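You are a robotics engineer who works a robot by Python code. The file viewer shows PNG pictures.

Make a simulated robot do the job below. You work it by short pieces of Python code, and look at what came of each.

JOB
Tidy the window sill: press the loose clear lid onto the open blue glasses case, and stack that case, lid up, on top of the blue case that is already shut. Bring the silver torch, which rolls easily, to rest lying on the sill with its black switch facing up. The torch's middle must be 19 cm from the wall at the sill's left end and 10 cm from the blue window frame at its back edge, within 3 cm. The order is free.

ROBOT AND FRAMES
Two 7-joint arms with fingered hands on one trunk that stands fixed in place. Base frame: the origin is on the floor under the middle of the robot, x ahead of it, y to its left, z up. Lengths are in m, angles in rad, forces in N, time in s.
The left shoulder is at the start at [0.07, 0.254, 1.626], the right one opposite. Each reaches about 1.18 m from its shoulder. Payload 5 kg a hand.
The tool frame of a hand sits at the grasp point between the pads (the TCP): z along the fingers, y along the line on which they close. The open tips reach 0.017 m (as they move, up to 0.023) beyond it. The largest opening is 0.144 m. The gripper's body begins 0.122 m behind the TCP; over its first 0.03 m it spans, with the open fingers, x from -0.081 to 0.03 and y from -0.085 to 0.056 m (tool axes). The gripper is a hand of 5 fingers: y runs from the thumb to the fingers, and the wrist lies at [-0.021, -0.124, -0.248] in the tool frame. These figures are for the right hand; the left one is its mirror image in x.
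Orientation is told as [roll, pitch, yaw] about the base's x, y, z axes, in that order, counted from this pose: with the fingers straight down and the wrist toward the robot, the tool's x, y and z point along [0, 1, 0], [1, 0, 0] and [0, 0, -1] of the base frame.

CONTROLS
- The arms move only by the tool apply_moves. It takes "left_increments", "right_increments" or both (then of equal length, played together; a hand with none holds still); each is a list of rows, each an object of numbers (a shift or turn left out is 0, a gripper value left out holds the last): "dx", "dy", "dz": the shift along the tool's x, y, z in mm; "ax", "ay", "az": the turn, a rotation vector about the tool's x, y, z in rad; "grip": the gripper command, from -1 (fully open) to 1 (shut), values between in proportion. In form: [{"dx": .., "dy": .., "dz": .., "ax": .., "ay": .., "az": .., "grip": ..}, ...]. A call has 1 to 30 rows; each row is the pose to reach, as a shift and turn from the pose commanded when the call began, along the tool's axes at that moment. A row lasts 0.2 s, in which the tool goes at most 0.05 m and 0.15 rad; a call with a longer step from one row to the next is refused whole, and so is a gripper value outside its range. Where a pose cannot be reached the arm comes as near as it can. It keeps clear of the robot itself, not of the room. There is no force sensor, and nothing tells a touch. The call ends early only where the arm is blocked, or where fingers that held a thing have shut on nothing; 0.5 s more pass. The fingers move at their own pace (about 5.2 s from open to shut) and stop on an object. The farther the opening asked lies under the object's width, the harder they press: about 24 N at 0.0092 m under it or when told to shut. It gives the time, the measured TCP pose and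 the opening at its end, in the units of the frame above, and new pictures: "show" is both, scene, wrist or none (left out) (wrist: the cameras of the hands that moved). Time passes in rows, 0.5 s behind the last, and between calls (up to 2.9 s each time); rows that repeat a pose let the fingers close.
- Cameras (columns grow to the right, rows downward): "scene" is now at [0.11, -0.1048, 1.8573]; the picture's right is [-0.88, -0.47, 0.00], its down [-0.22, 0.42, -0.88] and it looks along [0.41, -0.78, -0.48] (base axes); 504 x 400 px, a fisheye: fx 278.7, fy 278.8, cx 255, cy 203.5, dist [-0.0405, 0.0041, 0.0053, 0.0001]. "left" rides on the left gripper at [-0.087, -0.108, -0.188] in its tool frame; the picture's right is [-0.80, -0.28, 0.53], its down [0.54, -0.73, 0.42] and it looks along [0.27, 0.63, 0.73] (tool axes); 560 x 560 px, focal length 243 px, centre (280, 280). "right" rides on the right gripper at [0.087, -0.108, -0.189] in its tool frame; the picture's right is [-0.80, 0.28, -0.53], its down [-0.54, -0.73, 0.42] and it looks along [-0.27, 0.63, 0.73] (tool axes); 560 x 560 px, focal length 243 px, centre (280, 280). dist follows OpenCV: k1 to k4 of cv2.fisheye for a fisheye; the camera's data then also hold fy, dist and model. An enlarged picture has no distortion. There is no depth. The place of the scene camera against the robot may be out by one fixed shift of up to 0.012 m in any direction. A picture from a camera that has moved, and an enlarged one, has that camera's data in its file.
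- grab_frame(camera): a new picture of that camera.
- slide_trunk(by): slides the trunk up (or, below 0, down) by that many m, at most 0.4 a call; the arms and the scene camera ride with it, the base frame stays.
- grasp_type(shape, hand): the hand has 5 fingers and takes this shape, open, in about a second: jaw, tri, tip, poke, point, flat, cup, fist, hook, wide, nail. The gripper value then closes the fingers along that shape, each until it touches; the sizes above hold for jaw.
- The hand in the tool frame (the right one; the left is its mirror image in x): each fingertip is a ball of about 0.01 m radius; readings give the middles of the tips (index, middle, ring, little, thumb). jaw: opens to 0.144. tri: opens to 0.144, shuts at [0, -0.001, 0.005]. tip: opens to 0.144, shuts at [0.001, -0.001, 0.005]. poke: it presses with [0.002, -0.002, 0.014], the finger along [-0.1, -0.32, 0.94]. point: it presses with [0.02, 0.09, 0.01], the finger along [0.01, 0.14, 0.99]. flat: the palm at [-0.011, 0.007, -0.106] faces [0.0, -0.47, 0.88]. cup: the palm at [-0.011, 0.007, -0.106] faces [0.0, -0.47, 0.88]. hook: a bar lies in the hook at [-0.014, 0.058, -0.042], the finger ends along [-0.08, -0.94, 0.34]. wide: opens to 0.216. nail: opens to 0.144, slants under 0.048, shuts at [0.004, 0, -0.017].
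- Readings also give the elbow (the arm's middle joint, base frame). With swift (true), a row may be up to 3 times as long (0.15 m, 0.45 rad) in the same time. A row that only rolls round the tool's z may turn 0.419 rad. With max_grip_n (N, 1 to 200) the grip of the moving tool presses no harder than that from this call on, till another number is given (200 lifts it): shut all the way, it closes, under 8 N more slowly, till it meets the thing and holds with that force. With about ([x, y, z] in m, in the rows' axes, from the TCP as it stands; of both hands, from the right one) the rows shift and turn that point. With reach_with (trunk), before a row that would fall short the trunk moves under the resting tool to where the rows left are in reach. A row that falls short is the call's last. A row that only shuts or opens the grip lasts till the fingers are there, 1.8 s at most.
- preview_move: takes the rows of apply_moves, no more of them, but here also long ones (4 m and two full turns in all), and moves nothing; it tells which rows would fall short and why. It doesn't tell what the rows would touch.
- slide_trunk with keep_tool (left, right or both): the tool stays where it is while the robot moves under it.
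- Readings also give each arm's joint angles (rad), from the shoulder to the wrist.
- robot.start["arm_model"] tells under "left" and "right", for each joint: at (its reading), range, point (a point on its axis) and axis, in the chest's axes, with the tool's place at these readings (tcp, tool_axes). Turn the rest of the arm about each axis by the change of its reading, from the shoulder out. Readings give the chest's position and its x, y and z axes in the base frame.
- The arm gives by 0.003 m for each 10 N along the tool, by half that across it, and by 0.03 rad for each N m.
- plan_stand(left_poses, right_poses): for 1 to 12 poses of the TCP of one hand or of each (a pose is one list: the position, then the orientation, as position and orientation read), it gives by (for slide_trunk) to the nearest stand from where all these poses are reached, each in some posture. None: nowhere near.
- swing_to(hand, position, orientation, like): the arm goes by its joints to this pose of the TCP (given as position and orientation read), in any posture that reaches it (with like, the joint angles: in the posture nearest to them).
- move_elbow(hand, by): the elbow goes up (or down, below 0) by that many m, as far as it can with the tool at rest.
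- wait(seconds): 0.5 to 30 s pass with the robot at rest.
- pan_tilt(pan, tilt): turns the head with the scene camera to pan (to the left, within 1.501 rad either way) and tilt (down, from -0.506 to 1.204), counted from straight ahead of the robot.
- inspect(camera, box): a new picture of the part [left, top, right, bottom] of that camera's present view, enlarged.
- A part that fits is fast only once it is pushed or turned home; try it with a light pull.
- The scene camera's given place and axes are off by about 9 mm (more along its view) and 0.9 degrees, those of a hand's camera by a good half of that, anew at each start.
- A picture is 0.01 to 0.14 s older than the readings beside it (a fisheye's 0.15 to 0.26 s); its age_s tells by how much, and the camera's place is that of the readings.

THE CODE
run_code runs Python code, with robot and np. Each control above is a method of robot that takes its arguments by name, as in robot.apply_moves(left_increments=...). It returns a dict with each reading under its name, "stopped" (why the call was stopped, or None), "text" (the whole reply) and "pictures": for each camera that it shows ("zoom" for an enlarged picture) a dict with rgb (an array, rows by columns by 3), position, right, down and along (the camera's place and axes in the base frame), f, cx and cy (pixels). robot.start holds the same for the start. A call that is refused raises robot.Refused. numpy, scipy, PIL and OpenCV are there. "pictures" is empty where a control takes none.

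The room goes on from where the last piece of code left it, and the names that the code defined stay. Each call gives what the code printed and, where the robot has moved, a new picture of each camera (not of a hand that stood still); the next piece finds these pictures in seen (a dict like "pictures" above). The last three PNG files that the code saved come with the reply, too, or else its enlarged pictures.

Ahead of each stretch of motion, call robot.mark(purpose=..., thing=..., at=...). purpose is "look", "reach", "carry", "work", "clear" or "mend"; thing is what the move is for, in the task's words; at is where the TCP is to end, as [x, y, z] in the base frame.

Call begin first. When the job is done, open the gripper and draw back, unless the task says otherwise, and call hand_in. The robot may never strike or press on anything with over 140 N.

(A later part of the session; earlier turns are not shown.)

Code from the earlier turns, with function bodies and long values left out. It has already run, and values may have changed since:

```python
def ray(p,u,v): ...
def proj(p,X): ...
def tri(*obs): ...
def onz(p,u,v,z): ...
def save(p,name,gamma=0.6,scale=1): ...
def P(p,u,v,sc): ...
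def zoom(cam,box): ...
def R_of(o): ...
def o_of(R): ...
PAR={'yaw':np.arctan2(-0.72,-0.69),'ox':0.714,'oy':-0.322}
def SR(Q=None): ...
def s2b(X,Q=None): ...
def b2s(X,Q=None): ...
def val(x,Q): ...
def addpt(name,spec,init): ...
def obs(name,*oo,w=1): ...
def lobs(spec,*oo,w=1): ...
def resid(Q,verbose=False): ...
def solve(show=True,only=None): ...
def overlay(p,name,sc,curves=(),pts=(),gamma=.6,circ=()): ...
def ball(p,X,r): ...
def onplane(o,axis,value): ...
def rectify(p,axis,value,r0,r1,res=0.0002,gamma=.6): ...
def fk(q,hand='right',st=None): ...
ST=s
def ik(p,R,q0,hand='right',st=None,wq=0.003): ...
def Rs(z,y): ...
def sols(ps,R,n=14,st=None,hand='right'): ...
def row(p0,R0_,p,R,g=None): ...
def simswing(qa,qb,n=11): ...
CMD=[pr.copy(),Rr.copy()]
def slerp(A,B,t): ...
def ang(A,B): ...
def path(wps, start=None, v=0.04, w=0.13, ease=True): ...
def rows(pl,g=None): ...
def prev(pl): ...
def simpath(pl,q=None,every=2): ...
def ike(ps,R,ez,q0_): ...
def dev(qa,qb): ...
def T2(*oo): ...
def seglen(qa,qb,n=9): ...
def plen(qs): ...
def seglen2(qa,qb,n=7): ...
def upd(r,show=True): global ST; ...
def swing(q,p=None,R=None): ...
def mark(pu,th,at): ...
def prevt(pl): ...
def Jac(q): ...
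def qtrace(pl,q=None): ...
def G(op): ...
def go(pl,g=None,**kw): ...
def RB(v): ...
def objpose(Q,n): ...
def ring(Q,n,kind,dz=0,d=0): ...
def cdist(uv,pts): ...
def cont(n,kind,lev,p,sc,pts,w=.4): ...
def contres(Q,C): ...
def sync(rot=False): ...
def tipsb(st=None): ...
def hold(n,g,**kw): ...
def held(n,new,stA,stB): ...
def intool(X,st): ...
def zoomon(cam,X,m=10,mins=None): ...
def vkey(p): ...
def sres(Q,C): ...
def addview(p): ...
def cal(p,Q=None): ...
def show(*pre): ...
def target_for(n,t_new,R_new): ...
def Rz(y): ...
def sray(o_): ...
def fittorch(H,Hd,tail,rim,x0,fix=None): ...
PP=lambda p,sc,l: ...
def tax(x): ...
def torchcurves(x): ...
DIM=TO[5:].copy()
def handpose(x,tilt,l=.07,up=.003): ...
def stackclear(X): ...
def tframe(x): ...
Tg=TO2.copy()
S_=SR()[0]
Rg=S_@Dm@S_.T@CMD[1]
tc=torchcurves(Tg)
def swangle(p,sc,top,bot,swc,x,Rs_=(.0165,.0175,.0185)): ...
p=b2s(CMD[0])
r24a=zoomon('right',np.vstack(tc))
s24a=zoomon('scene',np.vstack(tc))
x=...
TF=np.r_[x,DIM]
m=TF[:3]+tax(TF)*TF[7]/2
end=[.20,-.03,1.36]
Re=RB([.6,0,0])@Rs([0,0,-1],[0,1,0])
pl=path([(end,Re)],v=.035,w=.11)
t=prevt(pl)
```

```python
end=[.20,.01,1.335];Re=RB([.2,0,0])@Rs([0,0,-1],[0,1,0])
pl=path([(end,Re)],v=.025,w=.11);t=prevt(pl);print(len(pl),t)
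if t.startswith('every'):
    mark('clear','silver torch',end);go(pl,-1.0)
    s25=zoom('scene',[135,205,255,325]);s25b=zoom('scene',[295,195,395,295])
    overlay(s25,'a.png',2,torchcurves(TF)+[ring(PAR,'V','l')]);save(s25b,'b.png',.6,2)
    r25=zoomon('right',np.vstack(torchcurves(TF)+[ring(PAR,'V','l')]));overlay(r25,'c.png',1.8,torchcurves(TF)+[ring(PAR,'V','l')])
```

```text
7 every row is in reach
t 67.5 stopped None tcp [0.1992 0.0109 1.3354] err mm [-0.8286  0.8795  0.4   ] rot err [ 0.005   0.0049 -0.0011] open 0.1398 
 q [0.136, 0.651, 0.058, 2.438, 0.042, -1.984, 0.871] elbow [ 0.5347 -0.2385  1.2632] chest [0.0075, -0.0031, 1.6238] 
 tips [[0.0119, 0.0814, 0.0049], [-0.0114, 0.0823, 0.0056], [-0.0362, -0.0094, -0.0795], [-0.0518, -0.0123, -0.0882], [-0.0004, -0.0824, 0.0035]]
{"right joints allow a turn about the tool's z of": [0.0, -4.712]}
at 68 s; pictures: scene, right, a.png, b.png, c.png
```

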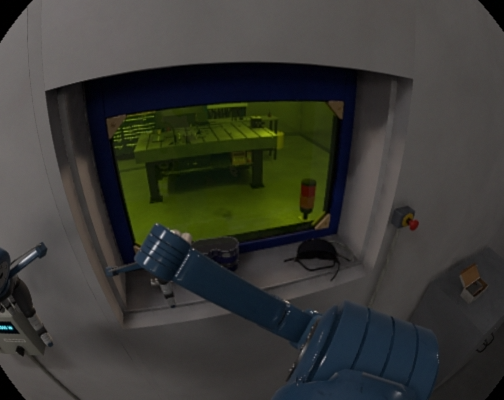

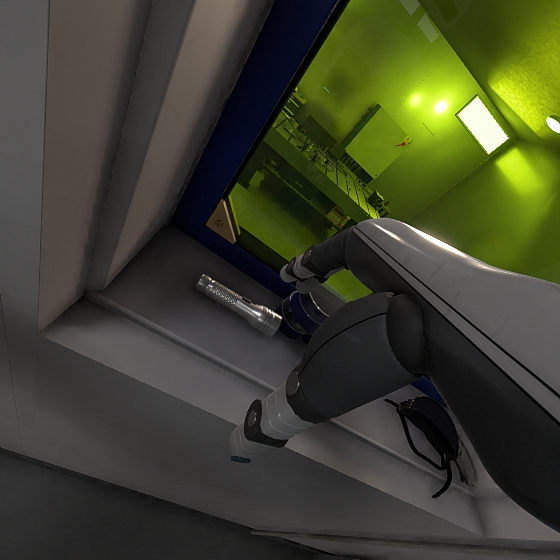

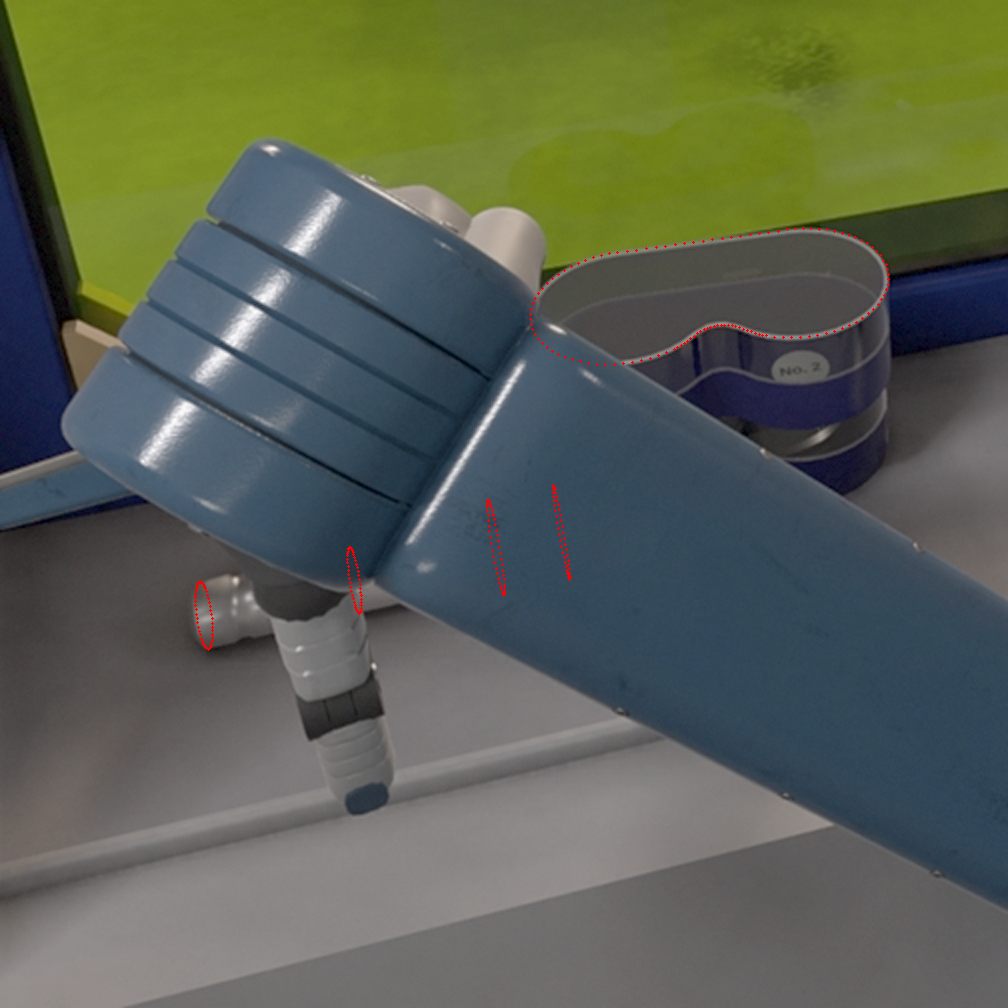

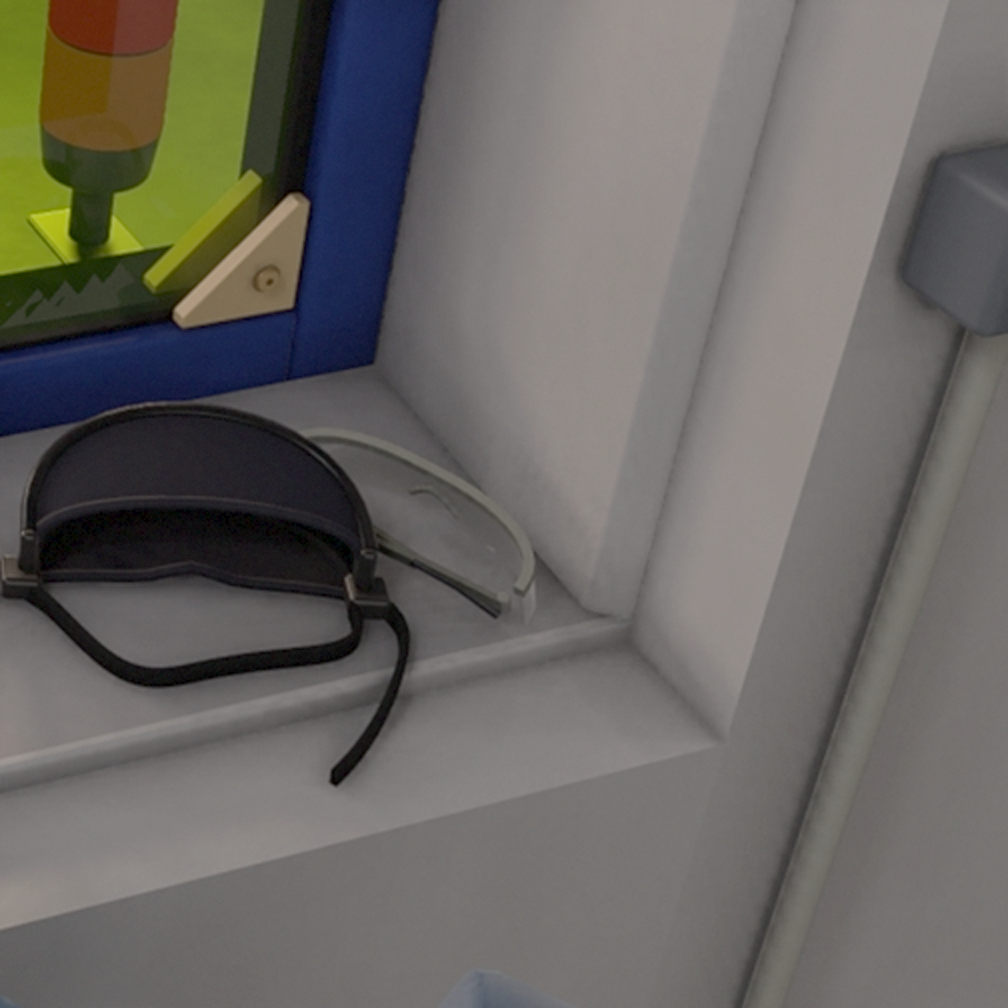

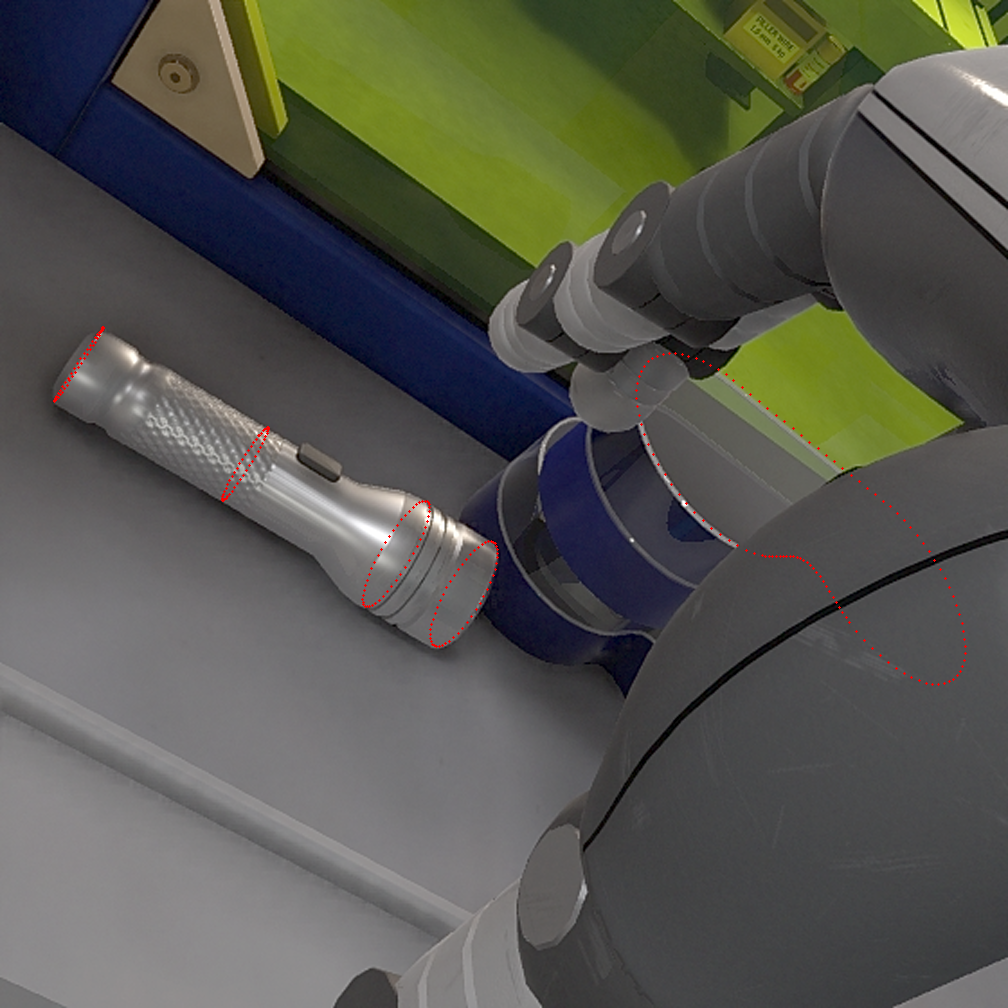

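Request:
hand_in()

```text
Handed in.
```

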